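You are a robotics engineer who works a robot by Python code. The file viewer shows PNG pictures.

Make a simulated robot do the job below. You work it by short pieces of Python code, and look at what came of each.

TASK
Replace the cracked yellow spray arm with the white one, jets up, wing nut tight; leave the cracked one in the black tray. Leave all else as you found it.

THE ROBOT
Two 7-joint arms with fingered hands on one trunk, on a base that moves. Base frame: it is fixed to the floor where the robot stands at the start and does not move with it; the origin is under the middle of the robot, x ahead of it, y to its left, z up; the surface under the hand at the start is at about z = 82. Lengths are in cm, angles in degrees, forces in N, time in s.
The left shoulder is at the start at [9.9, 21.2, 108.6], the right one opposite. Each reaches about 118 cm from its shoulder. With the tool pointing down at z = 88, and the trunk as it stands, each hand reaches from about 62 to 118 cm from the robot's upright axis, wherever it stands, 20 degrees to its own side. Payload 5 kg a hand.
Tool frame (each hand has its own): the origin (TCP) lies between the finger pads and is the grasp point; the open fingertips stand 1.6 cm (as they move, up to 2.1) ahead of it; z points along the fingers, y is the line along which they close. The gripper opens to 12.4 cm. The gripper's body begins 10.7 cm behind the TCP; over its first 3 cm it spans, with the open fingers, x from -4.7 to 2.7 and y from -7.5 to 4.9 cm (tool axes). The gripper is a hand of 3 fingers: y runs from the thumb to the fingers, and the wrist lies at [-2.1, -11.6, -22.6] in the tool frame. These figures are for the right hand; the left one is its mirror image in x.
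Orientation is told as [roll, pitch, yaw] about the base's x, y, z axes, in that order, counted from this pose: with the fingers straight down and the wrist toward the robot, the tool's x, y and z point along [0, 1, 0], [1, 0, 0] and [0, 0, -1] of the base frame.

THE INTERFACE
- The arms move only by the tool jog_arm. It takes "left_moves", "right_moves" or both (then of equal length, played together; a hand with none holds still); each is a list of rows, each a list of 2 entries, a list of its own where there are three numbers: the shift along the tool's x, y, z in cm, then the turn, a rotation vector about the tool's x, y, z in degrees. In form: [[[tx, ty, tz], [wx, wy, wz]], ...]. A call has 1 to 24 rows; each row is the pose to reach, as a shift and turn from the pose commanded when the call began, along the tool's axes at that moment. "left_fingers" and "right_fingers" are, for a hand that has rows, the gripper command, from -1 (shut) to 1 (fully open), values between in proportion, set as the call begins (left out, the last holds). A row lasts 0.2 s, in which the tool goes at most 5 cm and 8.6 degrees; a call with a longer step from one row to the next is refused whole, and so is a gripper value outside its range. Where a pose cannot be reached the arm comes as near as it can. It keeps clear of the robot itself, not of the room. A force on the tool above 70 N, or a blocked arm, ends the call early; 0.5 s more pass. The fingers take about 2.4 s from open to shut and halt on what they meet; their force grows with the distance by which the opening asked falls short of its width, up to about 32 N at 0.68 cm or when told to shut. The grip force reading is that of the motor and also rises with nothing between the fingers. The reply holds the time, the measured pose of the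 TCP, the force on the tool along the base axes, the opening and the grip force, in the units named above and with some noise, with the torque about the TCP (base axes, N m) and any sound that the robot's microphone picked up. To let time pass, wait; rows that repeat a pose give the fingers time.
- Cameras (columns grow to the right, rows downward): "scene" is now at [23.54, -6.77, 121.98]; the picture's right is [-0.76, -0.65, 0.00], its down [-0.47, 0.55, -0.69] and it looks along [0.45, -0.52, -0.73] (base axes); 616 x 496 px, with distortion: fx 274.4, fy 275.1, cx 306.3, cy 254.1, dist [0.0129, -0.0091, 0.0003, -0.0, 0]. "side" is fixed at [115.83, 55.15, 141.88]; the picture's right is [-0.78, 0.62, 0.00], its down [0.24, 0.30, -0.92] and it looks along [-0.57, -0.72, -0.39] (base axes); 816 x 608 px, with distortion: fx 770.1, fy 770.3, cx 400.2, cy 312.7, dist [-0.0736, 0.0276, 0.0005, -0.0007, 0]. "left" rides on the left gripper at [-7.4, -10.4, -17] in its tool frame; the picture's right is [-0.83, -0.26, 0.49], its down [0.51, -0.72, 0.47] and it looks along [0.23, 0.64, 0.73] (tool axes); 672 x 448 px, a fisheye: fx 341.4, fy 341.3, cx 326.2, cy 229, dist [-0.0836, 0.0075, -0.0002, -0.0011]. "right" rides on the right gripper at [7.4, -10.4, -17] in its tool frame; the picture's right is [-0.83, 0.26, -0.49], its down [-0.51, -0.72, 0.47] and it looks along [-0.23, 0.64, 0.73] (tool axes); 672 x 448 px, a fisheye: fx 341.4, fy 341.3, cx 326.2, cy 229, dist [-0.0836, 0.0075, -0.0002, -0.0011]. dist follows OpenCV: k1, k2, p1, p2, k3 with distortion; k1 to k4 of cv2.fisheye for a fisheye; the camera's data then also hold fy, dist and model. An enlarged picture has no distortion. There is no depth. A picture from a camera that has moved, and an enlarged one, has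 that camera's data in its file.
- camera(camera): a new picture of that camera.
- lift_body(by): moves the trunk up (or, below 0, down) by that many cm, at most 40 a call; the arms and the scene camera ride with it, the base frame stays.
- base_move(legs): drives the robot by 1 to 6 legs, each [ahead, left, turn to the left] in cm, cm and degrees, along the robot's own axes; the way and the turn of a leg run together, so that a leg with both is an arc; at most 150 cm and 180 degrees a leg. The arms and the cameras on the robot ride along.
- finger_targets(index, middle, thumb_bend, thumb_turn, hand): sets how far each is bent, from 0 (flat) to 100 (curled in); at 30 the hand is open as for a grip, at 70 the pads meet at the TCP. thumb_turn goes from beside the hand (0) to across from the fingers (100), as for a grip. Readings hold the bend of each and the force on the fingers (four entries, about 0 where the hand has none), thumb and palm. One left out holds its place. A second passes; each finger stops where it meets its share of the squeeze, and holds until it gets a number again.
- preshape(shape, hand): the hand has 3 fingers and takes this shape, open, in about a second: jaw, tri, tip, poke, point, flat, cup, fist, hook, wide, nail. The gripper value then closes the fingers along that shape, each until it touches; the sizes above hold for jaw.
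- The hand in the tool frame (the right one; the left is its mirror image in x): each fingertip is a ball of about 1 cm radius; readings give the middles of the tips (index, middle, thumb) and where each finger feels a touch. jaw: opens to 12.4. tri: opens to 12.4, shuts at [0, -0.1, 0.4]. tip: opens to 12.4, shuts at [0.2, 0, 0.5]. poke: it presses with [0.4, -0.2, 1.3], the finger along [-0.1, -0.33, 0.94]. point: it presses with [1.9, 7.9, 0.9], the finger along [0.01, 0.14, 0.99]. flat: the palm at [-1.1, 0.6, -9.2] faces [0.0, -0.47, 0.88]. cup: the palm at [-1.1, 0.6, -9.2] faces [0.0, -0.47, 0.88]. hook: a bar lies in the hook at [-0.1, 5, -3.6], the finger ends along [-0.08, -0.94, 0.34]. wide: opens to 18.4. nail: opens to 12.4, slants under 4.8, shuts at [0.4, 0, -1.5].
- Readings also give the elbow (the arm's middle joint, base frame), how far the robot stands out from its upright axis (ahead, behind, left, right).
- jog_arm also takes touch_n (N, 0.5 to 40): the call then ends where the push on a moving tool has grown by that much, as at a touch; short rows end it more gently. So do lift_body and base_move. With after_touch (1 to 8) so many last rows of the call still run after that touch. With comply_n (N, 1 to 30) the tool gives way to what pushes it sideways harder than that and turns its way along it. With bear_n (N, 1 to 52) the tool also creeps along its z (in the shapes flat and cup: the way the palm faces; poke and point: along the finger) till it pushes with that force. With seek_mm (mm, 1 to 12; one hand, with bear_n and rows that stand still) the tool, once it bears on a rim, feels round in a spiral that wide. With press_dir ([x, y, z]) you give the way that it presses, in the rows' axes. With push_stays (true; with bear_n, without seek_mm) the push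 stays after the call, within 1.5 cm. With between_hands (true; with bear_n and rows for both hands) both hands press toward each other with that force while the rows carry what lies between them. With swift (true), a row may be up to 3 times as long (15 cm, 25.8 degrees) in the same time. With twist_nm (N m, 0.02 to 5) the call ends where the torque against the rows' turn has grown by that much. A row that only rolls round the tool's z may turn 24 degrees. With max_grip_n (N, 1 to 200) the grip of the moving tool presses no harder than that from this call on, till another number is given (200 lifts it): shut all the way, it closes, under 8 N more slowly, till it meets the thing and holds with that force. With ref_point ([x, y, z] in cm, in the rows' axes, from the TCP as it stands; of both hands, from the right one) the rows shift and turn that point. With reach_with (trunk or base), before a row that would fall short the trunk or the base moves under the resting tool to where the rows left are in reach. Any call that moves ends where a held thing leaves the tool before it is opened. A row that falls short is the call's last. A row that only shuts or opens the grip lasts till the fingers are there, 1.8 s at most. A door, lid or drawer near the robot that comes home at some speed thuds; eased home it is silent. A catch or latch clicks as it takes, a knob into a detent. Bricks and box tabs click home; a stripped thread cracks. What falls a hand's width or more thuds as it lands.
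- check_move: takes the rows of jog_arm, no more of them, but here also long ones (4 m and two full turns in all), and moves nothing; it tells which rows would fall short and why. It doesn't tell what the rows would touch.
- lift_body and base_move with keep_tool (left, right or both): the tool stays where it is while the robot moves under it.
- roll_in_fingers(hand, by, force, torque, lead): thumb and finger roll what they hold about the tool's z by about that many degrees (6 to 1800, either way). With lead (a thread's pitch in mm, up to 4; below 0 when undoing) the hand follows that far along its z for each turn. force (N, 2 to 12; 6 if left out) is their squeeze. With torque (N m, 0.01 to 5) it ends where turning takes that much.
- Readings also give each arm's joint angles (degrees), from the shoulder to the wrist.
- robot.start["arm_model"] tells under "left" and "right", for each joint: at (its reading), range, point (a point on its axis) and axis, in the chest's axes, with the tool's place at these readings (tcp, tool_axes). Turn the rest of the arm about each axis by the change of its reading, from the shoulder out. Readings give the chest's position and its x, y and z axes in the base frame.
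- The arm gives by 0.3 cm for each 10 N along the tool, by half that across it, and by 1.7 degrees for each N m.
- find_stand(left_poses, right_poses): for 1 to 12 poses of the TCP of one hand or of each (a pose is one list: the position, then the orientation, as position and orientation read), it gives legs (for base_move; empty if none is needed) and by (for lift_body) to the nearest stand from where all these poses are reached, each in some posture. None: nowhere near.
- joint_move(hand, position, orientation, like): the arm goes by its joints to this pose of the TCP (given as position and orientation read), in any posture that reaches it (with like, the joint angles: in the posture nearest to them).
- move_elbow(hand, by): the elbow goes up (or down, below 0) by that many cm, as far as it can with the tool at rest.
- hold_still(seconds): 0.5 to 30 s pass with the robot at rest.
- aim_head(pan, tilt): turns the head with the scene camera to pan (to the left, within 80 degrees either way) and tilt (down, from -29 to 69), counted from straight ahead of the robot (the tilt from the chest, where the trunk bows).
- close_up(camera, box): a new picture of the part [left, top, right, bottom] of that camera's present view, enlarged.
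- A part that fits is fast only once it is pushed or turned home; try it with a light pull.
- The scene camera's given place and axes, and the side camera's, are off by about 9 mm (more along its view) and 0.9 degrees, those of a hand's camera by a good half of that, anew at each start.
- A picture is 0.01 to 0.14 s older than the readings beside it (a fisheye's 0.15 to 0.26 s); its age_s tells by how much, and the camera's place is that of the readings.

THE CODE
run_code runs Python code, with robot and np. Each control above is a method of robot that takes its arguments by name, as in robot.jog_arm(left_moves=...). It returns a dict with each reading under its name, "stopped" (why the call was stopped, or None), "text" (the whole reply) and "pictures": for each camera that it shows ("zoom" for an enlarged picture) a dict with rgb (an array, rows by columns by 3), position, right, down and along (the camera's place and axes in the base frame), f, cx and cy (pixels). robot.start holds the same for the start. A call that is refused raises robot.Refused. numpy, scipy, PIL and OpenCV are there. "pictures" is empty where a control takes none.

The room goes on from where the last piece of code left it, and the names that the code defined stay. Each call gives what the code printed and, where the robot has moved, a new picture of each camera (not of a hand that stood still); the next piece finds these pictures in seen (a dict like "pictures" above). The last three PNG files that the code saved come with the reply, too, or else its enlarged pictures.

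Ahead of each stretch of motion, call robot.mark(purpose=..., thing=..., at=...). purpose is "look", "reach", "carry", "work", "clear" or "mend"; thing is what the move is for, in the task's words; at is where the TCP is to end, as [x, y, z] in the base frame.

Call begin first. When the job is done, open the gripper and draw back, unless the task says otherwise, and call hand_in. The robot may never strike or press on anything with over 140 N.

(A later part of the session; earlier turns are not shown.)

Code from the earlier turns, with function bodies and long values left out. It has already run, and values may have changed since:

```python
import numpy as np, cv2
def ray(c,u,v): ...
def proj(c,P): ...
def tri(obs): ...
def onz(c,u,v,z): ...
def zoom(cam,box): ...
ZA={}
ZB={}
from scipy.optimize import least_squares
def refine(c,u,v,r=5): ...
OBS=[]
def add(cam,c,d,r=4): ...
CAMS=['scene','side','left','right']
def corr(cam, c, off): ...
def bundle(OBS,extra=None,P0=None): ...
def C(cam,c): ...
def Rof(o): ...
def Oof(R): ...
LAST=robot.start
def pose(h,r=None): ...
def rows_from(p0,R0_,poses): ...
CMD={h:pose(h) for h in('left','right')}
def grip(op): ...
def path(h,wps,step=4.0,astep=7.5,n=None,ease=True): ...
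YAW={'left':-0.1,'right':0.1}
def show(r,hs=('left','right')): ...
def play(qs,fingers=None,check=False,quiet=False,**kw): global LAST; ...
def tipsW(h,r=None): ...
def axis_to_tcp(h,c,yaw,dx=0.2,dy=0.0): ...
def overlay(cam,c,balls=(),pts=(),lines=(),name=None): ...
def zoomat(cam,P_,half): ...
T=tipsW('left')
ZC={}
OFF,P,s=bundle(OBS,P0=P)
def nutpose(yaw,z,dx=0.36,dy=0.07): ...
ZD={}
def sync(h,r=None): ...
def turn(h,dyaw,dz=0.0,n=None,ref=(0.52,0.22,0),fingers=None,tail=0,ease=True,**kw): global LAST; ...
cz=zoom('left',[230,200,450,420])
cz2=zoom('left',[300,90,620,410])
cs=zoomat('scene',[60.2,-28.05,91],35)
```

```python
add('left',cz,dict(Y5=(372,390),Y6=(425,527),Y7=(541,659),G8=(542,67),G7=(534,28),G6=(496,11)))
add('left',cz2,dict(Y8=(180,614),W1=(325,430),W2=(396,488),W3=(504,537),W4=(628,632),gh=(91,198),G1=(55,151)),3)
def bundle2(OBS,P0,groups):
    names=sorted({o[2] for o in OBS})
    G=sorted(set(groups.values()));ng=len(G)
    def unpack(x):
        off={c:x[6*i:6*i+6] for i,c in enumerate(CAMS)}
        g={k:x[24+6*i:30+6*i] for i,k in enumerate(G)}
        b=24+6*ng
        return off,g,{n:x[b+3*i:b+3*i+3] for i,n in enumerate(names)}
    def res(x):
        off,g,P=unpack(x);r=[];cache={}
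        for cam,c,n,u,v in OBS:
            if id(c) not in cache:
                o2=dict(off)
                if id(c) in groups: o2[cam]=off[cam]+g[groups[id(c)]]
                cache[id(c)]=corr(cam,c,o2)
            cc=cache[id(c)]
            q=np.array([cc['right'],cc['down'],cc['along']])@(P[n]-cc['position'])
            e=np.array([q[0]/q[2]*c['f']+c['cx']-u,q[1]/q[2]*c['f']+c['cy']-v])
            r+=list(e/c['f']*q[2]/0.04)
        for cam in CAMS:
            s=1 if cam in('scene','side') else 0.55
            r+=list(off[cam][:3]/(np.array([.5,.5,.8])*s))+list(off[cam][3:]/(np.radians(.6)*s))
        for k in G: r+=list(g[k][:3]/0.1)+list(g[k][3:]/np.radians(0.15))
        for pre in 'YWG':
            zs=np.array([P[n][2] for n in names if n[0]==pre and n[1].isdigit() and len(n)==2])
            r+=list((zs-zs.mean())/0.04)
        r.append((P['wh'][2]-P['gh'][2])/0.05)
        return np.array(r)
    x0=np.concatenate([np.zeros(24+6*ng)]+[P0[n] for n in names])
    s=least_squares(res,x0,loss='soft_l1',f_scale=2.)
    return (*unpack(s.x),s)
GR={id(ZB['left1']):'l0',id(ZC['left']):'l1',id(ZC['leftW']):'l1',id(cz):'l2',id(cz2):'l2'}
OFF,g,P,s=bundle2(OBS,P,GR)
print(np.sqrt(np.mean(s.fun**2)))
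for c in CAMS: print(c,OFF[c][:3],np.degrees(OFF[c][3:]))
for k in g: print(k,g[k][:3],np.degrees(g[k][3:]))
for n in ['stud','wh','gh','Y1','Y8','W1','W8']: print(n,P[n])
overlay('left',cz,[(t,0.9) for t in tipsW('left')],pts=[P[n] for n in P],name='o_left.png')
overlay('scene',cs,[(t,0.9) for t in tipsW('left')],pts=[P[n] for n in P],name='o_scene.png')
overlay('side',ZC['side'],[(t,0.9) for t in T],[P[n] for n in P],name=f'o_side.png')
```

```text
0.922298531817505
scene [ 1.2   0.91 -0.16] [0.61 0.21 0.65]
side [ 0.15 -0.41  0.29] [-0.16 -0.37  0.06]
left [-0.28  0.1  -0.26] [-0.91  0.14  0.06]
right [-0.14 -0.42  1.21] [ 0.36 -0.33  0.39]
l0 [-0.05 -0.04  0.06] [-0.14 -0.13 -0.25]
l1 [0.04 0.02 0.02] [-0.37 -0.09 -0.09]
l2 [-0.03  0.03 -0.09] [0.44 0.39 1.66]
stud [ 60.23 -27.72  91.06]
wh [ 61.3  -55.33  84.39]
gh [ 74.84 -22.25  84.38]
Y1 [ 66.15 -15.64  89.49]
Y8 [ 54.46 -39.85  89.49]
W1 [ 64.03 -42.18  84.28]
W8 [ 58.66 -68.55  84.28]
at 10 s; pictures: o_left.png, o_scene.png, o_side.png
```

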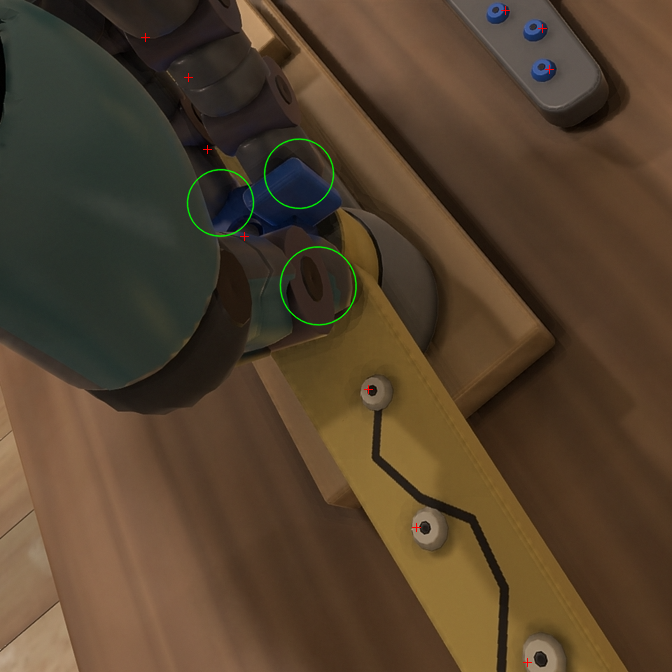

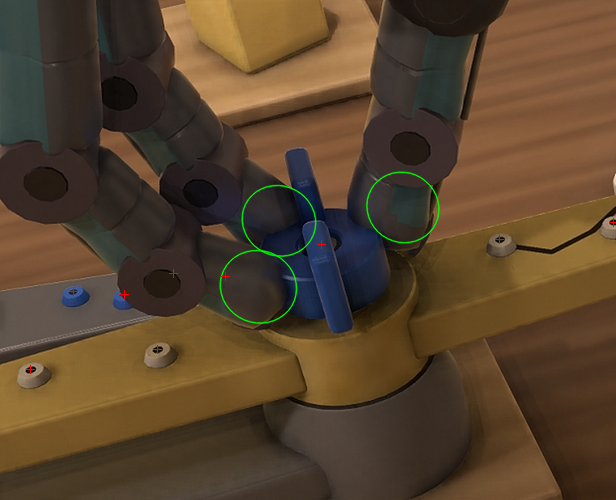

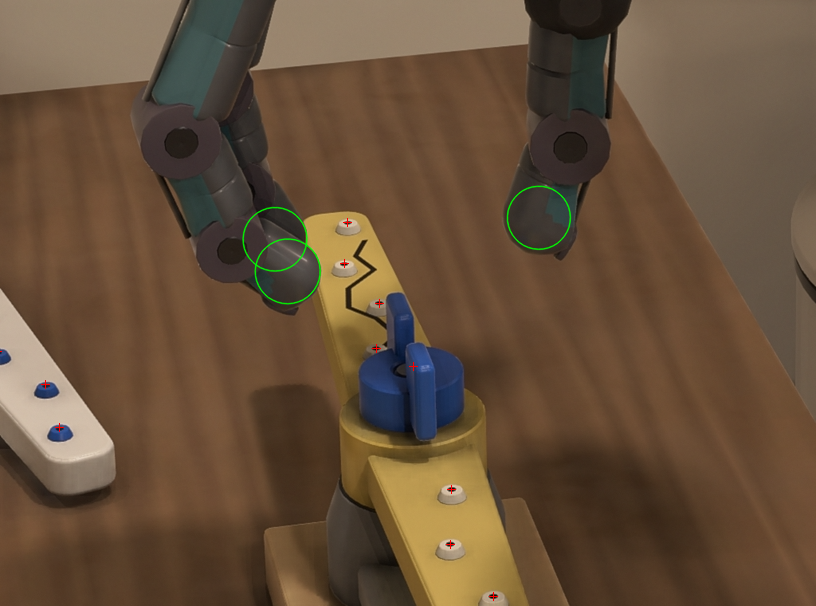

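```python
OBS0=[o for o in OBS if id(o[1]) not in GR or GR[id(o[1])]=='l0']
OFF,P,s=bundle(OBS0,P0=P)
c=C('scene',cs)
a=onz(c,296,152,92.25);b=onz(c,322,263,92.25);print(a,b,np.degrees(np.arctan2(b[1]-a[1],b[0]-a[0])))
AX=np.array([60.2,-28.05])
def playrows(h,q,fingers=None,**kw):
    global LAST
    p0,Rr=CMD[h];y0=YAW[h]
    rows=[[list(map(float,np.round(Rr.T@(x[:3]-p0),4))),[0,0,float(-(x[3]-y0))]] for x in q]
    a={h+'_moves':rows}
    if fingers is not None: a[h+'_fingers']=fingers
    r=robot.jog_arm(**a,**kw);LAST=r
    YAW[h]=q[-1][3];sync(h,r);show(r,[h]);return r
def swing_rows(h,p1,y1,lift=1.2):
    p0=CMD[h][0];y0=YAW[h];s=np.sign(y1-y0);D=abs(y1-y0)
    up=np.array([AX[0],AX[1],max(p0[2],p1[2])+lift])
    q=[list(p0)+[y0],list(p0)+[y0],list(p0+[0,0,0.3*lift])+[y0],list(0.3*p0+0.7*up)+[y0+s*3],list(up)+[y0+s*10]]
    n=int(np.ceil((D-20)/14))
    u=np.arange(1,n+1)/n;u=0.65*u+0.35*(0.5-0.5*np.cos(np.pi*u))
    q+=[list(up)+[y0+s*(10+(D-20)*x)] for x in u]
    q+=[list(0.6*up+0.4*p1)+[y1-s*3],list(0.15*up+0.85*p1)+[y1],list(p1)+[y1]]
    return np.array(q)
y1=-127
tgt=nutpose(y1,91.15,0.28,0.18)
q=swing_rows('left',tgt,y1);print(len(q))
play({'left':q},check=True)
robot.mark(purpose='reach',thing='wing nut',at=list(map(float,tgt)))
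r=playrows('left',q,grip(6.2))
print('wanted',tgt)
for cam,half in [('side',50),('scene',35)]:
    ZD[cam]=zoomat(cam,[60.2,-28.05,91],half)
    overlay(cam,ZD[cam],[(t,0.9) for t in tipsW('left')],pts=[P[n] for n in P],name=f'o_{cam}.png')
```

```text
[ 62.21 -29.22  92.25] [ 57.97 -26.71  92.25] 149.35611742049772
20
left hand would fall short: row 19, 20 (row 19: joint 2, 7 at its end (1 is at the shoulder); short by 0.3 cm and 136.0 degrees; another posture of the arm reaches the last pose; with reach_with the robot looks for a place from which the rows are in reach)
left fingertips at the last pose, as now bent (base frame): [[58.2, -28.3, 90.8], [59.8, -30.3, 90.7], [60.4, -26.1, 90.9]]
t 17.4 stopped None
left [59.86, -27.76, 91.22] [-0.1, -0.3, -127.3] F [0.2, -0.9, 0.2] T [0.0, -0.04, 0.0] open 6.17 gf 0.1 ff [0.0, 0.1, 0.0, 0.0, 0.1, 0.1]
   tips [[-0.94, 3.95, 0.54], [1.64, 4.11, 0.42], [-0.03, -4.16, 0.39]] j [124.5, 6.1, -81.2, 86.9, 115.2, -73.1, -48.8] elbow [57.6, 22.78, 107.16]
  | left joints allow a turn about the tool's z of: [130.0, -210.0]
wanted [ 60.08 -27.74  91.15]
at 17 s; pictures: scene, left, side, o_side.png, o_scene.png
```

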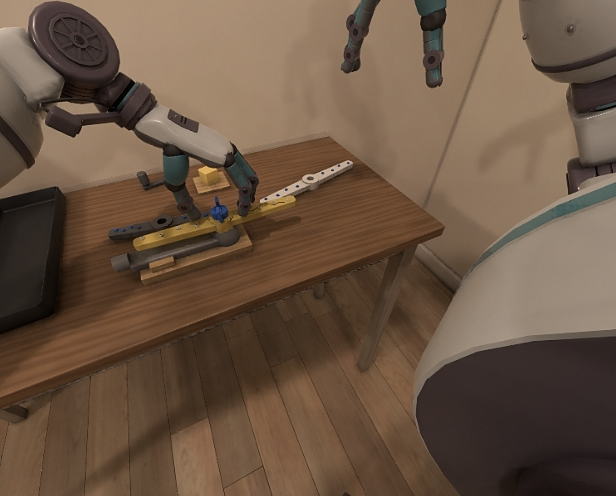

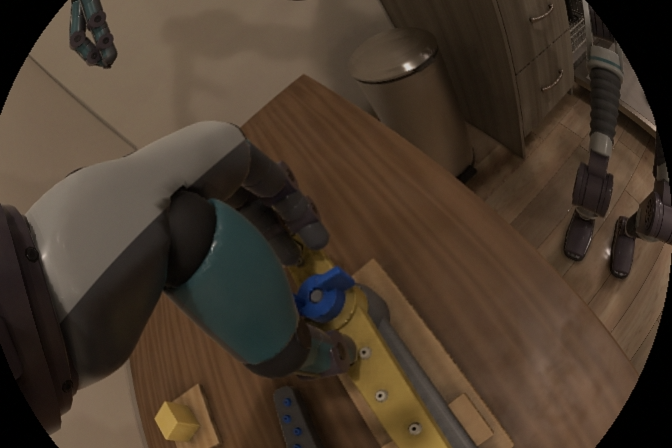

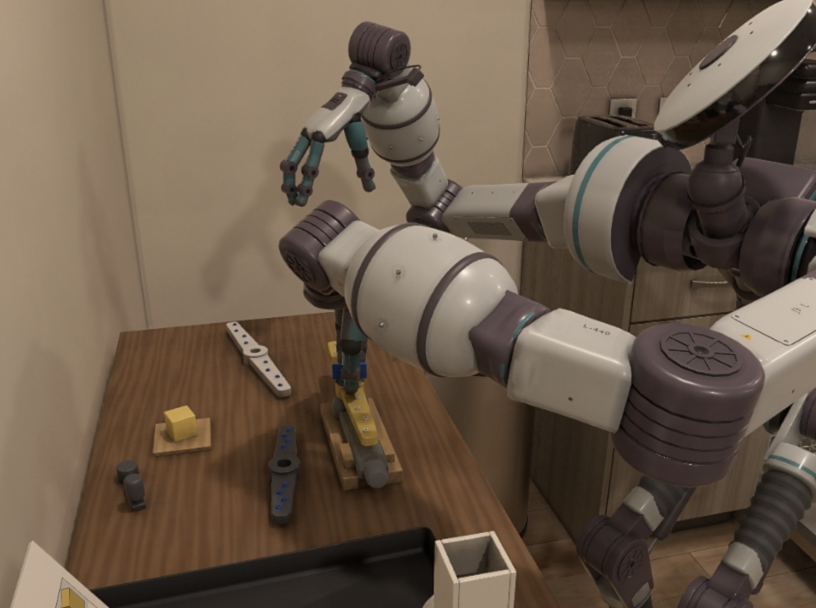

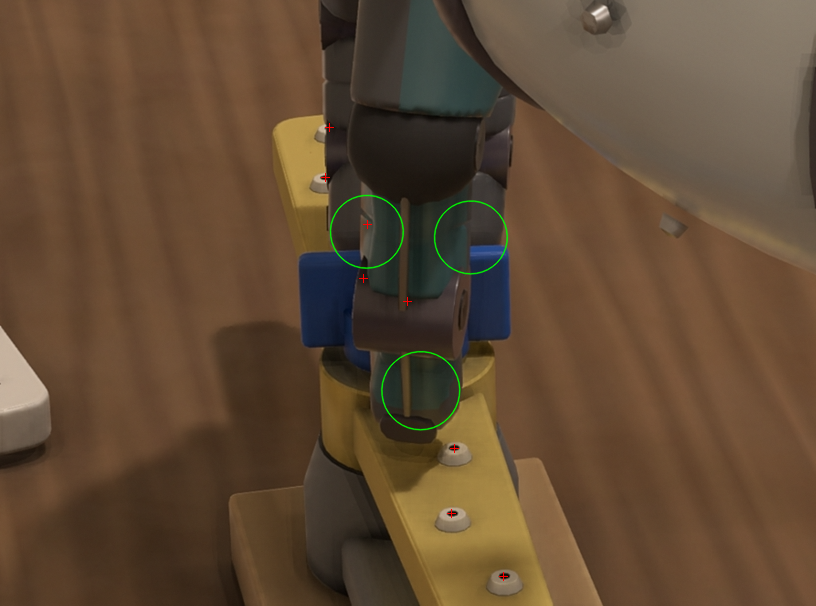

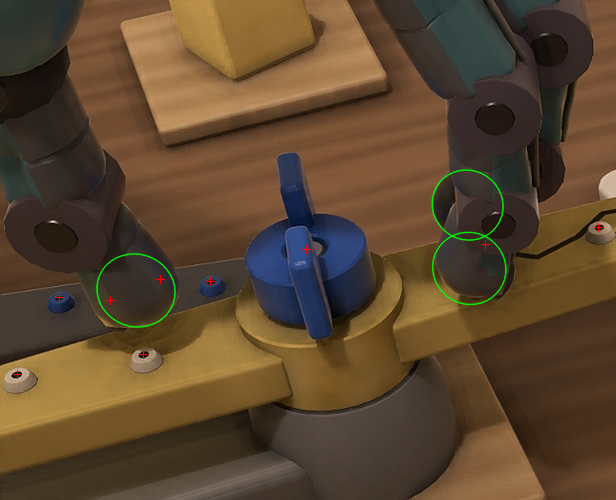

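```python
def circle3(T3):
    a,b,c=[np.array(t[:2]) for t in T3]
    A=2*np.array([b-a,c-a]);x=np.linalg.solve(A,[b@b-a@a,c@c-a@a]);return x,np.linalg.norm(a-x)
def close(h,n=25,rows=2):
    global LAST
    r=robot.jog_arm(**{h+'_moves':[[[0,0,0],[0,0,0]]]*rows,h+'_fingers':-1},max_grip_n=n);LAST=r;sync(h,r);show(r,[h])
    print('   touch',r.get(h+'_touch'))
    x,rad=circle3(r[h+'_fingertips']);p,R=pose(h,r);print('   centre in tool',x,rad,'base',p+R@np.array([*x,0]))
    return r,x
robot.mark(purpose='work',thing='wing nut',at=list(map(float,nutpose(50,91.3,0.28,0.18))))
r,x=close('left',20,1)
```

```text
t 19.5 stopped None
left [59.83, -27.74, 91.19] [-0.2, -0.2, -127.2] F [-0.9, 0.5, -0.5] T [0.03, 0.0, 0.04] open 1.85 gf 14.1 ff [6.3, 5.6, 0.0, 0.0, 11.8, 0.1]
   tips [[-0.92, 1.75, 0.45], [1.66, 1.73, 0.49], [-0.08, -2.17, 0.39]] j [124.5, 6.1, -81.2, 87.0, 115.2, -73.1, -48.7] elbow [57.93, 22.56, 107.39]
  | left joints allow a turn about the tool's z of: [130.0, -210.0]
   touch [[-0.48, 1.08, 0.55], [1.32, 1.09, 0.48], [0.3, -1.43, 0.34]]
   centre in tool [ 0.36 -0.03] 2.1874483642503426 base [ 60.13 -27.93  91.19]
at 20 s; pictures: scene, left, side
```

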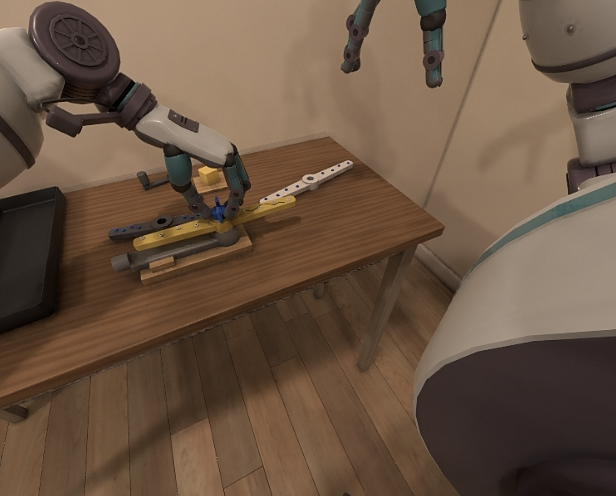

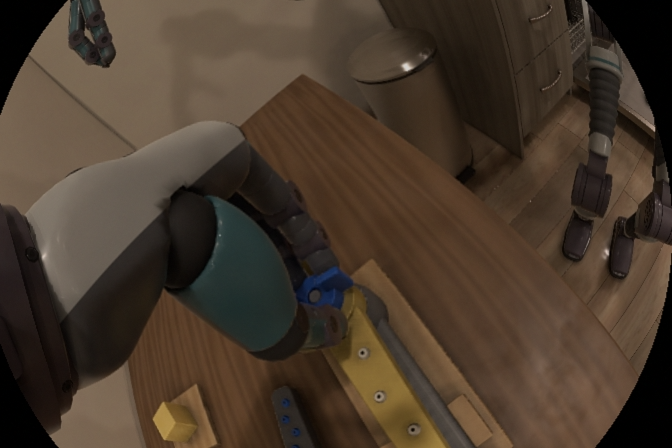

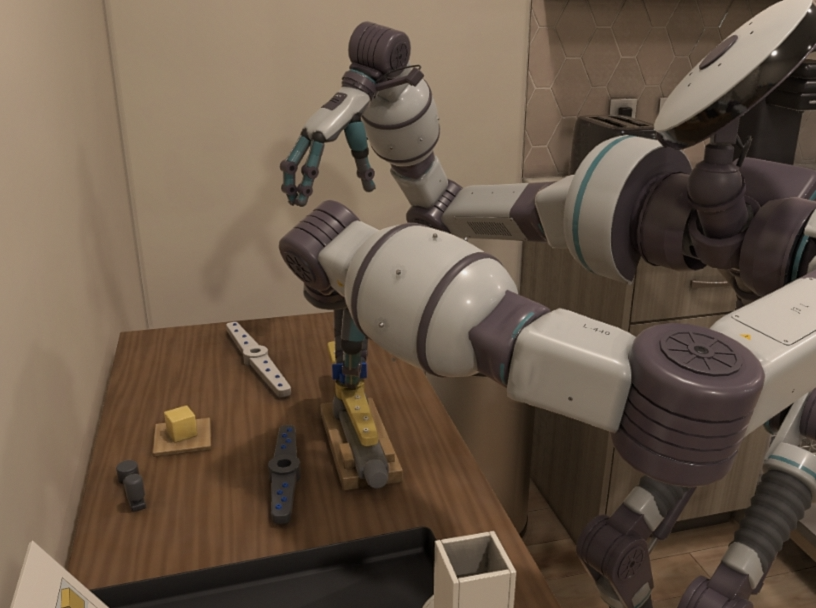

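```python
def turn(h,dyaw,dz=0.0,ref=(0.36,0.05,0),shift=(0,0),n=None,fingers=None,**kw):
    """turn about the vertical through the ref point (tool frame); dz up; shift in base x,y"""
    global LAST
    n=n or min(24,int(np.ceil(abs(dyaw)/7.0))+1)
    w=np.ones(n);w[0]=w[-1]=0.35
    if n>5: w[1]=w[-2]=0.75
    u=np.cumsum(w)/w.sum()
    d=CMD[h][1].T@np.array([shift[0],shift[1],dz])
    rows=[[list(map(float,d*x)),[0,0,float(-dyaw*x)]] for x in u]
    a={h+'_moves':rows}
    if fingers is not None: a[h+'_fingers']=fingers
    r=robot.jog_arm(**a,ref_point=list(map(float,ref)),**kw);LAST=r
    YAW[h]+=dyaw;sync(h,r);show(r,[h])
    p,R=pose(h,r);print('   axis',p+R@np.array(ref),'touch',r.get(h+'_touch'))
    return r
r=turn('left',180,0.15,shift=(-0.1,-0.1),twist_nm=0.6)
for cam,half in [('scene',30),('side',40)]:
    ZD[cam]=zoomat(cam,[60.2,-28.05,91],half)
    overlay(cam,ZD[cam],pts=[P['stud']],name=f'o_{cam}.png')
```

```text
t 24.8 stopped None
left [60.58, -28.29, 91.34] [-0.4, -0.1, 52.9] F [8.9, -0.7, 0.3] T [0.02, -0.05, -0.04] open 1.81 gf 20.1 ff [14.4, 10.0, 0.1, 0.1, 17.4, 0.1]
   tips [[-0.92, 1.75, 0.45], [1.51, 1.92, 0.4], [-0.12, -2.07, 0.3]] j [139.3, -11.9, -95.2, 88.3, 84.4, -114.9, 148.8] elbow [54.94, 7.58, 118.93]
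  | left joints allow a turn about the tool's z of: [300.0, -30.0]
   axis [ 60.32 -28.03  91.34] touch [[-0.55, 1.08, 0.58], [1.25, 1.19, 0.48], [0.22, -1.35, 0.38]]
at 25 s; pictures: scene, left, side, o_scene.png, o_side.png
```

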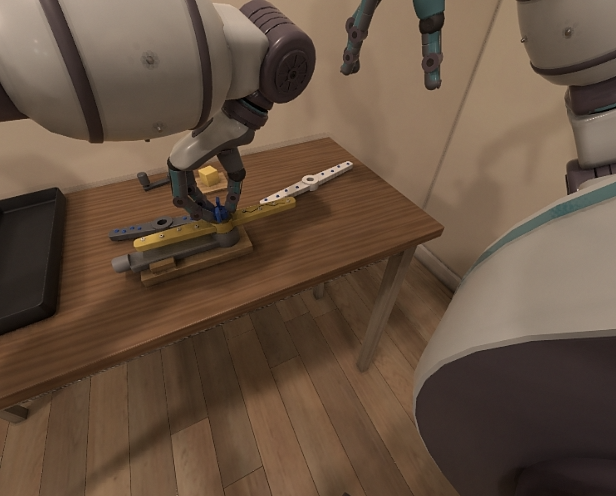

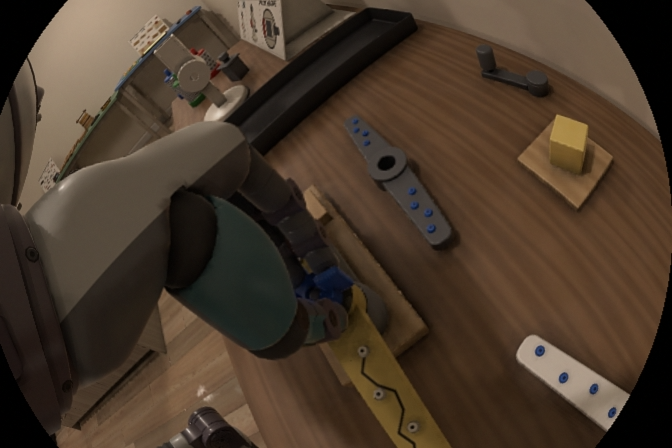

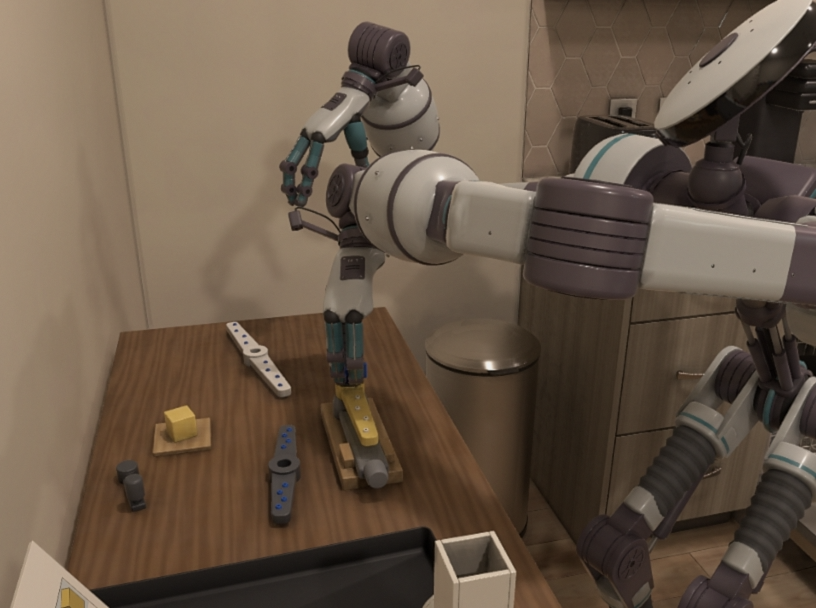

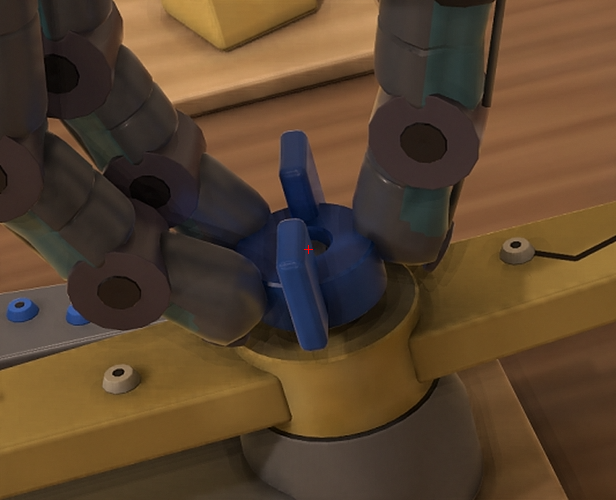

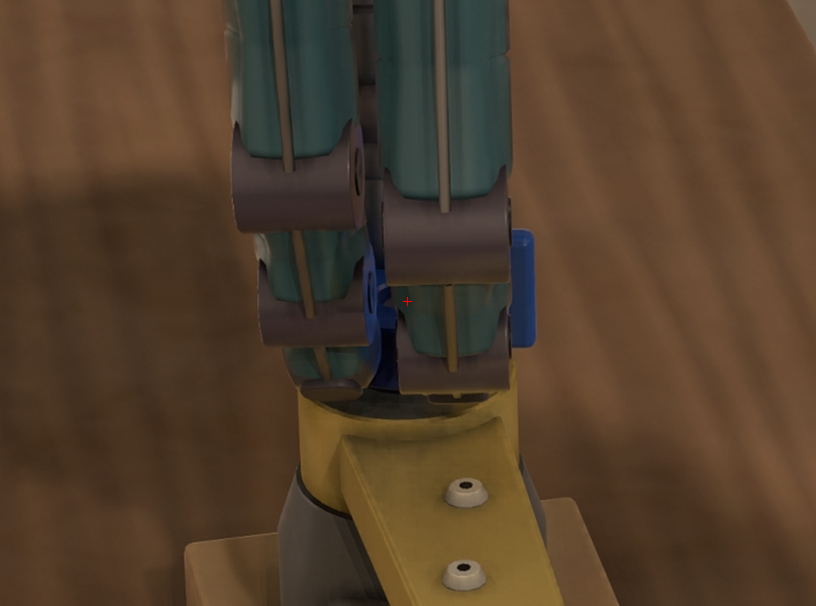

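```python
print(ZD['side']['f'],ZA['side']['f'])
def z_at(cam,c,u,v,xy):
    o,d=ray(C(cam,c),u,v);t=((np.array(xy)-o[:2])@d[:2])/(d[:2]@d[:2]);return o+d*t
w=P['stud'][:2]+2.35*np.array([np.cos(np.radians(146)),np.sin(np.radians(146))])
print('now top',z_at('side',ZD['side'],530,233,w),'bottom',z_at('side',ZD['side'],530,346,w),'Y4',z_at('side',ZD['side'],465,485,P['Y4'][:2]))
c=C('scene',ZD['scene'])
for z in (92.2,92.4,92.6,92.8):
    a=onz(c,293,133,z);b=onz(c,293,263,z);print(z,(a+b)/2,np.linalg.norm(a-b))
print(onz(c,515,245,P['Y5'][2]),P['Y5'],onz(c,119,373,P['Y4'][2]),P['Y4'])
```

```text
5817.3 4228.7
now top [ 58.21 -26.71  92.32] bottom [ 58.26 -26.75  89.89] Y4 [ 61.88 -23.83  89.38]
92.2 [ 60.43 -28.2   92.2 ] 4.826762736038241
92.4 [ 60.17 -28.05  92.4 ] 4.793657207524062
92.6 [ 59.91 -27.91  92.6 ] 4.760551679009881
92.8 [ 59.64 -27.76  92.8 ] 4.727446150495691
[ 58.61 -32.26  89.39] [ 58.65 -32.31  89.39] [ 61.82 -23.81  89.39] [ 61.89 -23.83  89.39]
at 25 s; pictures: none, as the robot has not moved
```

```python
def swing_to(y1,z,op=6.2,lift=0.9,dx=0.28,dy=0.18):
    tgt=nutpose(y1,z,dx,dy)
    q=swing_rows('left',tgt,y1,lift)
    robot.mark(purpose='reach',thing='wing nut',at=list(map(float,tgt)))
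    return playrows('left',q,grip(op))
def undo_stroke(z,dz=0.3):
    r=swing_to(-127,z)
    if r['stopped']: return r
    robot.mark(purpose='work',thing='wing nut',at=list(map(float,nutpose(53,z+dz))))
    r,x=close('left',20,1)
    if r['stopped'] or np.hypot(x[0]-0.36,x[1])>0.35: print('odd grip');return r
    return turn('left',180,dz,ref=(x[0],x[1]+0.08,0),shift=(0.03,-0.08),twist_nm=0.6)
def look_nut():
    for cam,half in [('scene',30),('side',40)]:
        ZD[cam]=zoomat(cam,[60.2,-28.05,91],half)
        overlay(cam,ZD[cam],pts=[P['stud'],P['Y4'],P['Y5']],name=f'o_{cam}.png')
r=undo_stroke(91.25)
look_nut()
```

```text
t 31.4 stopped None
left [59.72, -27.73, 91.19] [-0.1, -0.2, -127.0] F [0.2, 0.6, 0.8] T [-0.02, 0.0, 0.03] open 6.1 gf 0.0 ff [0.1, 0.1, 0.0, 0.0, 0.1, 0.0]
   tips [[-0.82, 4.03, 0.46], [1.58, 4.04, 0.52], [0.01, -4.16, 0.29]] j [123.9, 6.2, -80.8, 87.2, 114.5, -73.3, -48.4] elbow [57.92, 22.66, 107.06]
  | left joints allow a turn about the tool's z of: [130.0, -210.0]
t 34.1 stopped None
left [59.69, -27.7, 91.17] [-0.1, -0.1, -126.9] F [-0.3, 1.7, 0.9] T [-0.06, 0.03, 0.02] open 1.62 gf 19.6 ff [10.0, 7.6, 0.1, 0.0, 17.4, 0.0]
   tips [[-0.77, 1.5, 0.44], [1.59, 1.86, 0.58], [0.06, -2.15, 0.47]] j [123.9, 6.2, -80.8, 87.3, 114.4, -73.2, -48.2] elbow [57.92, 22.66, 107.06]
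  | left joints allow a turn about the tool's z of: [130.0, -210.0]
   touch [[-0.51, 0.93, 0.5], [1.25, 1.09, 0.53], [0.23, -1.49, 0.4]]
   centre in tool [ 0.68 -0.09] 2.1515931802804604 base [ 60.29 -28.04  91.17]
t 39.4 stopped None
left [60.88, -28.32, 91.46] [-0.3, -0.4, 53.0] F [-3.3, 5.7, -3.0] T [0.03, 0.0, -0.06] open 1.49 gf 20.2 ff [8.3, 14.1, 0.0, 0.1, 15.1, 0.1]
   tips [[-0.84, 1.3, 0.42], [1.72, 1.8, 0.61], [-0.19, -1.96, 0.3]] j [138.9, -12.2, -95.0, 87.3, 83.8, -115.5, 148.2] elbow [54.92, 7.33, 118.39]
  | left joints allow a turn about the tool's z of: [300.0, -40.0]
   axis [ 60.33 -27.92  91.46] touch [[-0.28, 0.95, 0.37], [1.39, 1.11, 0.63], [0.1, -1.15, 0.25]]
at 39 s; pictures: scene, left, side, o_scene.png, o_side.png
```

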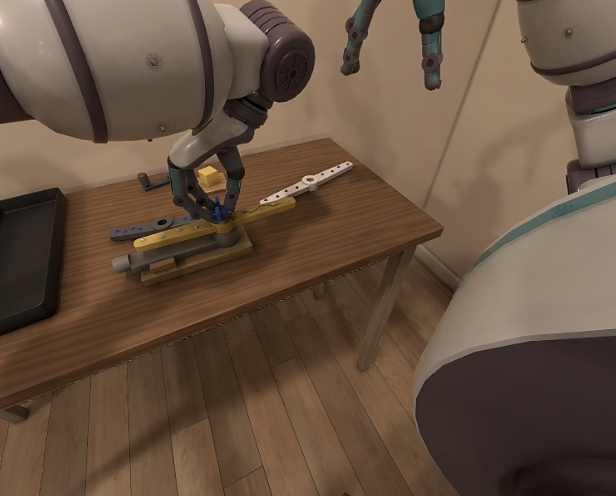

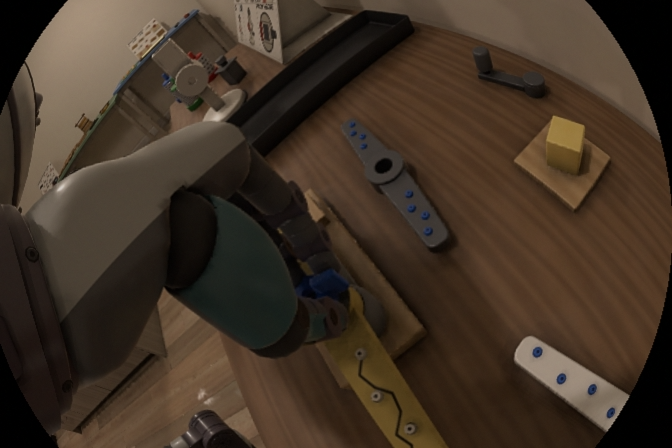

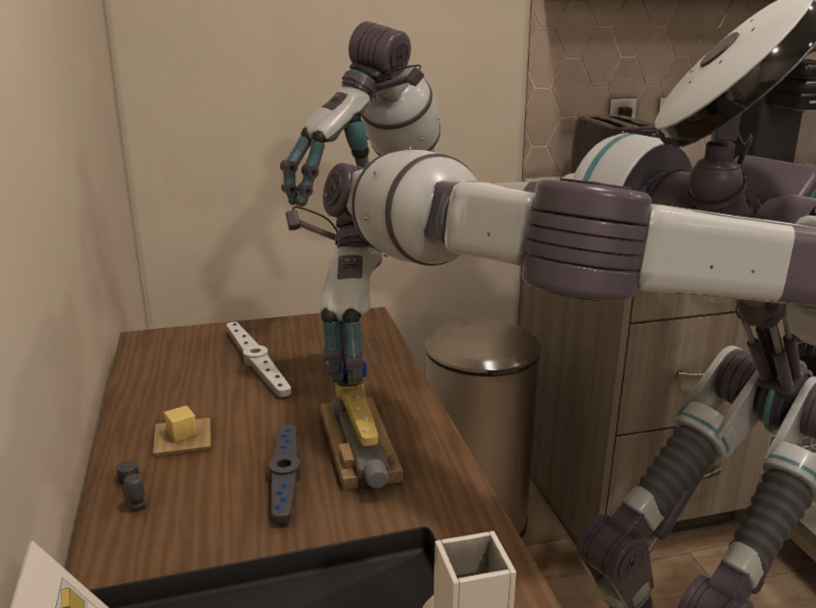

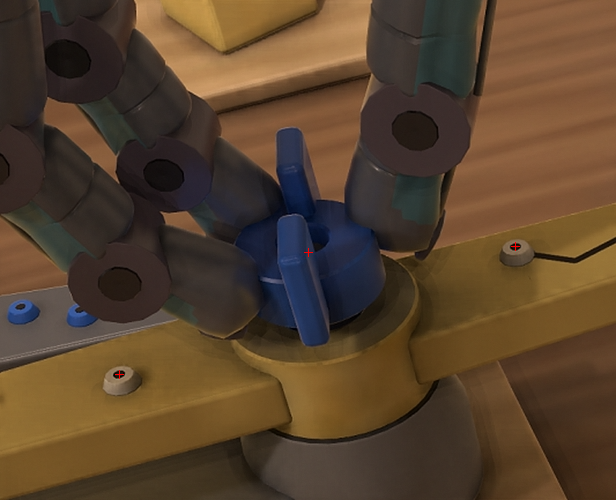

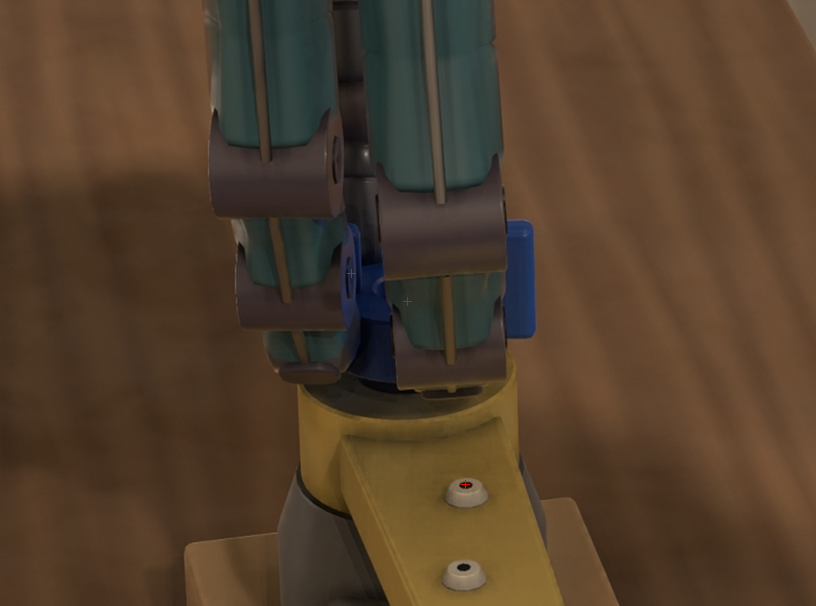

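```python
CMD['left']=(np.array([60.82,-28.58,91.47]),Rof([0,0,53]));YAW['left']=53
def stroke(y0,dyaw,z,dz,gripn=20,shift=(0.05,-0.15),tw=0.6,purpose='work'):
    r=swing_to(y0,z,dx=0.36,dy=0.03)
    if r['stopped']: return r
    robot.mark(purpose=purpose,thing='wing nut',at=list(map(float,nutpose(y0+dyaw,z+dz))))
    r,x=close('left',gripn,1)
    if r['stopped'] or np.hypot(x[0]-0.36,x[1])>0.45: print('odd grip');return r
    return turn_c(dyaw,dz,0.5*x+0.5*np.array([0.38,0.05]),shift,tw)
def turn_c(dyaw,dz,ref,shift,tw,**kw):
    p,R=CMD['left'];y=YAW['left'];ref=np.array([ref[0],ref[1],0])
    r=turn('left',dyaw,dz,ref=ref,shift=shift,twist_nm=tw,**kw)
    if not r['stopped']:
        R2=Rof([0,0,y+dyaw]);CMD['left']=(p+R@ref+[shift[0],shift[1],dz]-R2@ref,R2);YAW['left']=y+dyaw
        print('   cmd',CMD['left'][0])
    return r
r=stroke(-127,180,91.35,0.36)
look_nut()
```

```text
t 46.1 stopped None
left [59.93, -27.79, 91.44] [0.1, -0.2, -127.1] F [0.1, -0.3, -0.7] T [0.0, -0.02, -0.01] open 6.06 gf 0.1 ff [0.1, 0.1, 0.0, 0.1, 0.1, 0.1]
   tips [[-0.82, 4.09, 0.44], [1.58, 4.01, 0.51], [0.01, -4.14, 0.27]] j [123.7, 6.0, -80.6, 86.8, 114.4, -73.4, -48.8] elbow [58.0, 22.67, 107.17]
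  | left joints allow a turn about the tool's z of: [130.0, -210.0]
t 48.2 stopped None
left [59.88, -27.73, 91.43] [0.1, -0.2, -127.1] F [0.1, -0.1, -0.1] T [-0.02, 0.0, 0.04] open 2.13 gf 13.8 ff [4.1, 2.9, 0.1, 0.0, 7.2, 0.1]
   tips [[-0.9, 1.78, 0.5], [1.61, 1.67, 0.51], [-0.03, -2.46, 0.31]] j [123.8, 6.0, -80.6, 86.8, 114.4, -73.4, -48.7] elbow [57.75, 22.46, 107.41]
  | left joints allow a turn about the tool's z of: [130.0, -210.0]
   touch [[-0.61, 1.08, 0.52], [1.16, 0.92, 0.52], [0.22, -1.64, 0.34]]
   centre in tool [ 0.27 -0.19] 2.2909199027904577 base [ 60.21 -27.74  91.43]
t 53.5 stopped None
left [60.56, -28.29, 91.64] [-0.4, -0.3, 53.1] F [-0.1, 2.0, -7.4] T [0.02, -0.02, -0.03] open 1.86 gf 19.5 ff [9.2, 8.8, 0.0, 0.0, 14.9, 0.1]
   tips [[-0.95, 1.53, 0.4], [1.61, 1.81, 0.54], [-0.04, -2.2, 0.34]] j [139.5, -11.9, -95.0, 88.1, 84.4, -115.3, 148.5] elbow [54.71, 7.84, 118.97]
  | left joints allow a turn about the tool's z of: [300.0, -40.0]
   axis [ 60.26 -28.15  91.64] touch [[-0.58, 0.98, 0.4], [1.38, 1.12, 0.46], [0.33, -1.53, 0.26]]
   cmd [ 60.53 -28.16  91.79]
at 54 s; pictures: scene, left, side, o_scene.png, o_side.png
```

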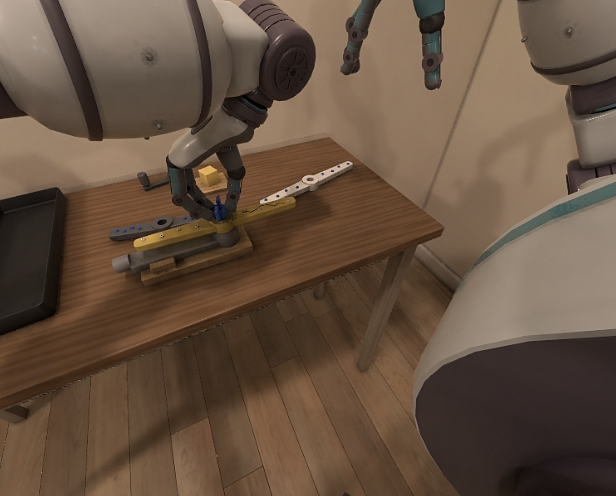

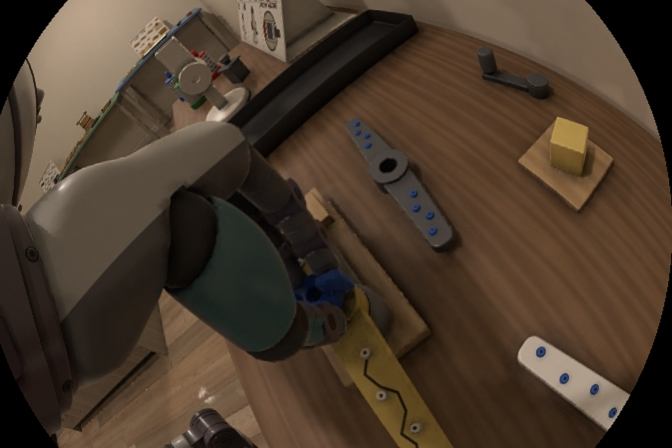

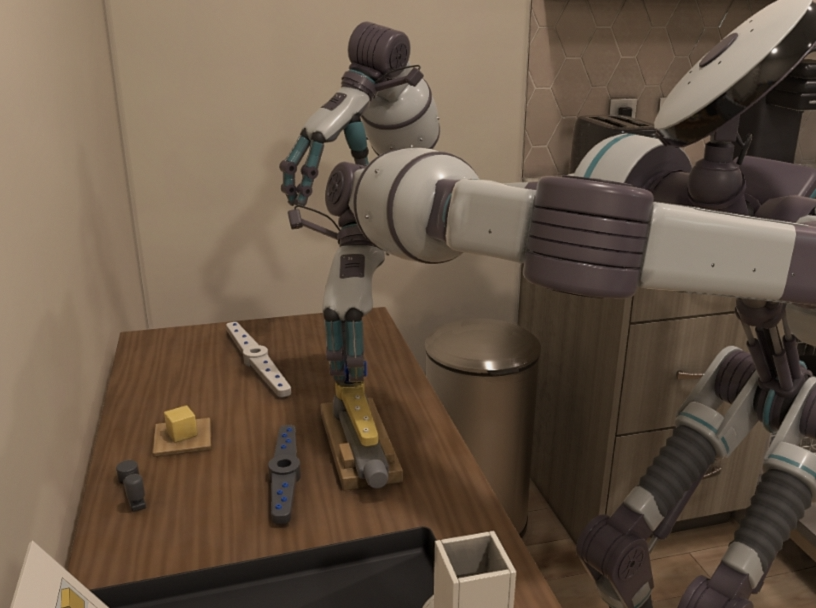

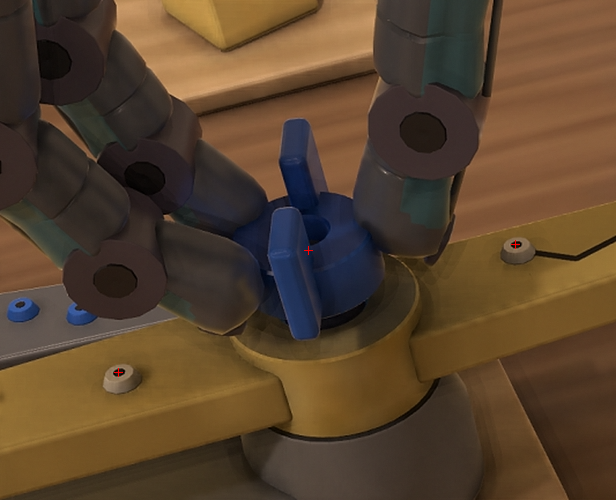

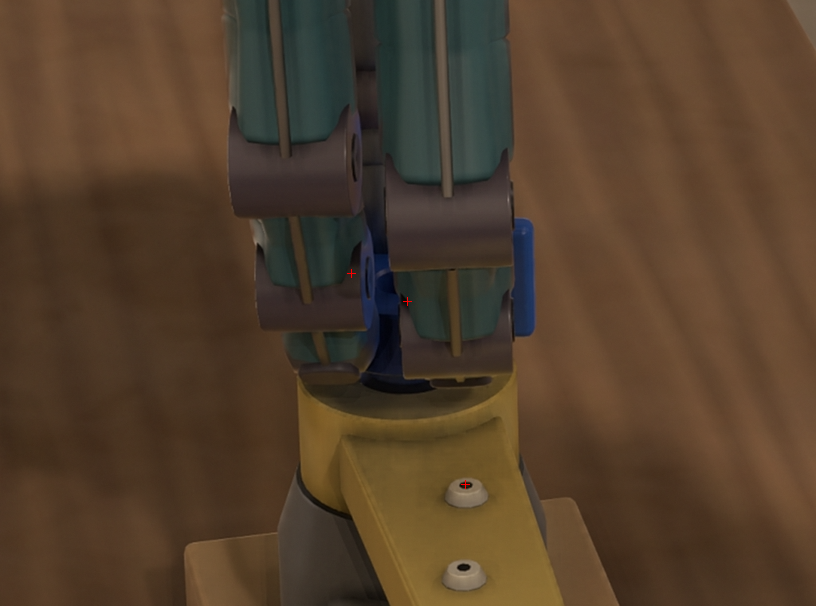

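```python
def nut_state(cz=None):
    """wing direction and wing-top height from the scene camera, by fitting the blue outline"""
    c=zoomat('scene',[60.2,-28.05,91.5],30);return c
r=stroke(-122,175,91.45,0.27)
if r['left_wrist_force'][2]<-2 and not r['stopped']:
    r=stroke(-127,180,91.55,0.27)
look_nut()
```

```text
t 60.1 stopped None
left [59.97, -28.01, 91.46] [-0.2, -0.2, -121.8] F [0.0, -0.1, 0.2] T [-0.01, -0.03, -0.01] open 5.91 gf 0.1 ff [0.1, 0.0, 0.0, 0.0, 0.0, 0.0]
   tips [[-0.91, 4.02, 0.5], [1.61, 3.98, 0.5], [-0.04, -4.19, 0.38]] j [123.9, 6.9, -80.8, 88.6, 112.1, -70.7, -42.8] elbow [57.84, 23.12, 107.43]
  | left joints allow a turn about the tool's z of: [130.0, -210.0]
t 62.0 stopped None
left [59.92, -28.02, 91.47] [-0.3, -0.2, -121.7] F [-3.0, 0.4, 0.0] T [0.0, 0.07, 0.01] open 1.71 gf 14.1 ff [8.4, 2.6, 0.0, 0.0, 9.2, 0.0]
   tips [[-0.88, 1.59, 0.64], [1.59, 1.66, 0.51], [0.01, -2.45, 0.4]] j [124.0, 6.9, -80.9, 88.7, 112.1, -70.7, -42.6] elbow [57.84, 23.12, 107.43]
  | left joints allow a turn about the tool's z of: [130.0, -210.0]
   touch [[-0.51, 1.01, 0.64], [1.23, 0.98, 0.5], [0.28, -1.58, 0.39]]
   centre in tool [ 0.41 -0.24] 2.2413210097710623 base [ 60.4  -28.03  91.47]
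t 67.3 stopped None
left [60.83, -28.11, 91.59] [-0.3, 0.0, 53.2] F [-6.3, 7.3, -4.6] T [0.12, -0.03, -0.07] open 1.56 gf 20.4 ff [12.0, 9.3, 0.0, 0.0, 17.2, 0.0]
   tips [[-0.99, 1.2, 0.49], [1.59, 1.83, 0.49], [0.13, -2.29, 0.29]] j [138.7, -11.9, -94.9, 87.8, 84.0, -115.4, 148.5] elbow [54.89, 7.9, 118.66]
  | left joints allow a turn about the tool's z of: [300.0, -40.0]
   axis [ 60.46 -27.95  91.59] touch [[-0.6, 0.83, 0.53], [1.23, 1.19, 0.56], [0.17, -1.47, 0.28]]
   cmd [ 60.73 -28.45  91.74]
t 74.0 stopped None
left [59.92, -27.7, 91.39] [0.1, -0.1, -127.2] F [-0.2, 0.6, -0.3] T [0.01, -0.01, 0.0] open 6.22 gf 0.1 ff [0.0, 0.0, 0.0, 0.0, 0.0, 0.0]
   tips [[-0.8, 4.12, 0.51], [1.59, 4.02, 0.48], [0.04, -4.22, 0.46]] j [123.4, 6.0, -80.7, 86.7, 114.2, -73.5, -48.9] elbow [57.91, 22.59, 107.65]
  | left joints allow a turn about the tool's z of: [130.0, -210.0]
t 76.3 stopped None
left [60.03, -27.76, 91.43] [0.0, -0.1, -127.2] F [-2.9, -1.4, -0.5] T [-0.03, 0.05, 0.03] open 1.78 gf 18.6 ff [10.5, 5.1, 0.0, 0.0, 12.9, 0.0]
   tips [[-0.82, 1.65, 0.58], [1.66, 1.79, 0.52], [0.02, -2.26, 0.19]] j [123.4, 6.0, -80.7, 86.7, 114.2, -73.4, -48.8] elbow [57.91, 22.59, 107.65]
  | left joints allow a turn about the tool's z of: [130.0, -210.0]
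   touch [[-0.54, 1.08, 0.6], [1.18, 1.17, 0.5], [0.07, -1.48, 0.36]]
   centre in tool [ 0.52 -0.11] 2.2113126738647173 base [ 60.51 -27.99  91.43]
t 81.6 stopped None
left [60.67, -28.14, 91.66] [-0.4, -0.3, 52.7] F [-7.2, 6.1, -3.5] T [0.03, -0.01, -0.05] open 1.69 gf 20.3 ff [10.1, 8.7, 0.1, 0.0, 16.5, 0.0]
   tips [[-0.93, 1.44, 0.47], [1.66, 1.79, 0.52], [0.02, -2.26, 0.19]] j [138.4, -11.9, -94.9, 87.9, 83.4, -115.5, 148.1] elbow [55.1, 7.48, 118.74]
  | left joints allow a turn about the tool's z of: [300.0, -40.0]
   axis [ 60.29 -27.89  91.66] touch [[-0.51, 0.81, 0.52], [1.22, 1.24, 0.51], [0.07, -1.42, 0.3]]
   cmd [ 60.83 -28.41  91.7 ]
at 82 s; pictures: scene, side, o_scene.png, o_side.png
```

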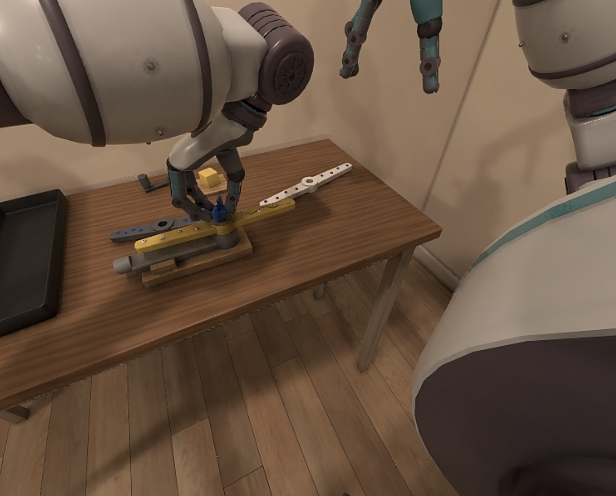

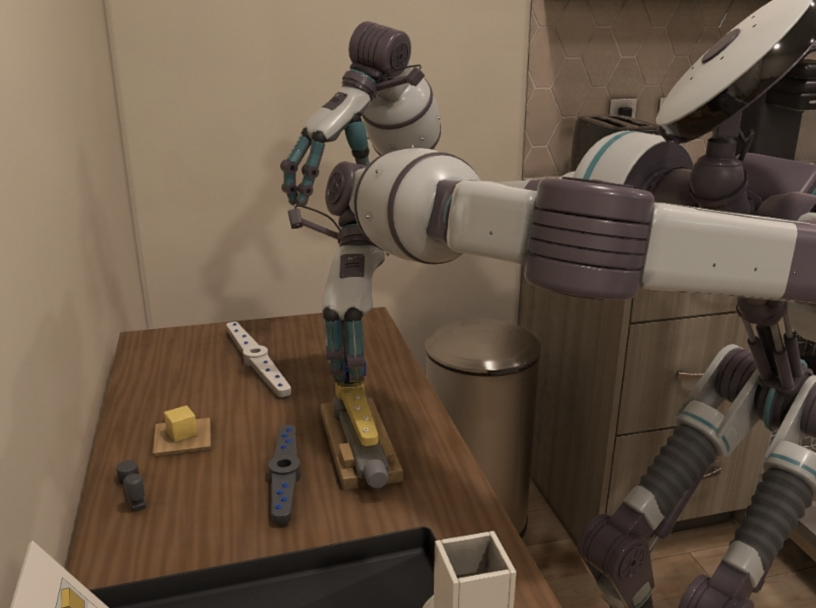

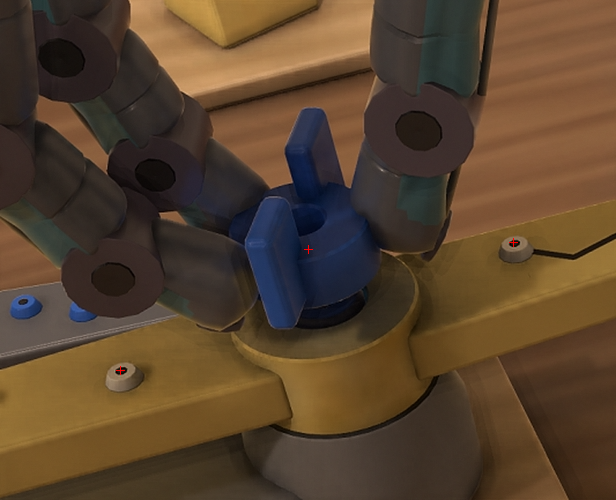

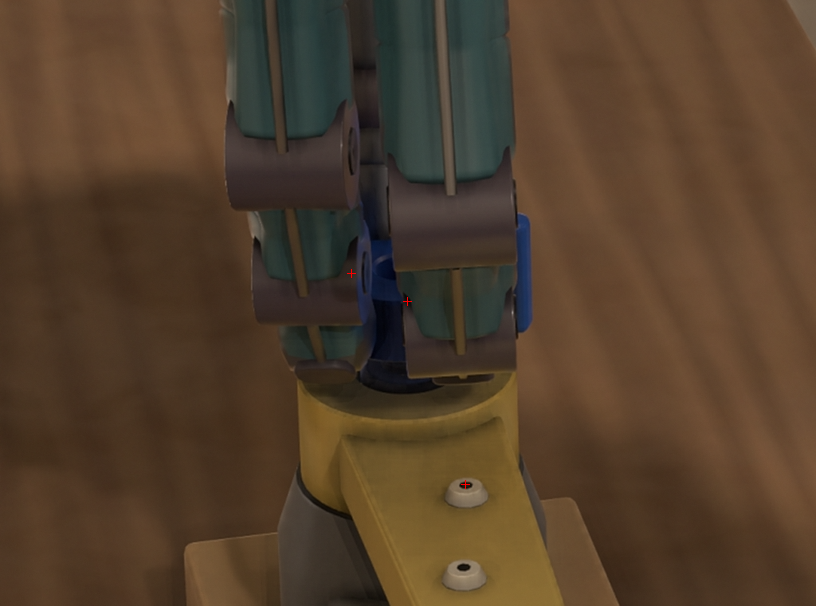

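```python
c=C('scene',ZD['scene'])
def wings(c,a_,b_):
    best=None
    for z in np.arange(92.0,94.5,0.02):
        a=onz(c,*a_,z);b=onz(c,*b_,z);e=np.linalg.norm(((a+b)/2-P['stud'])[:2])
        if best is None or e<best[0]: best=(e,z,np.degrees(np.arctan2(b[1]-a[1],b[0]-a[0]))%180,np.linalg.norm(a-b))
    print('err %.2f z %.2f rise %.2f dir %.1f len %.2f'%(best[0],best[1],best[1]-92.2,best[2],best[3]));return best
wings(c,(310,111),(257,243))
```

```text
err 0.04 z 92.96 rise 0.76 dir 128.8 len 4.77
at 82 s; pictures: none, as the robot has not moved
```

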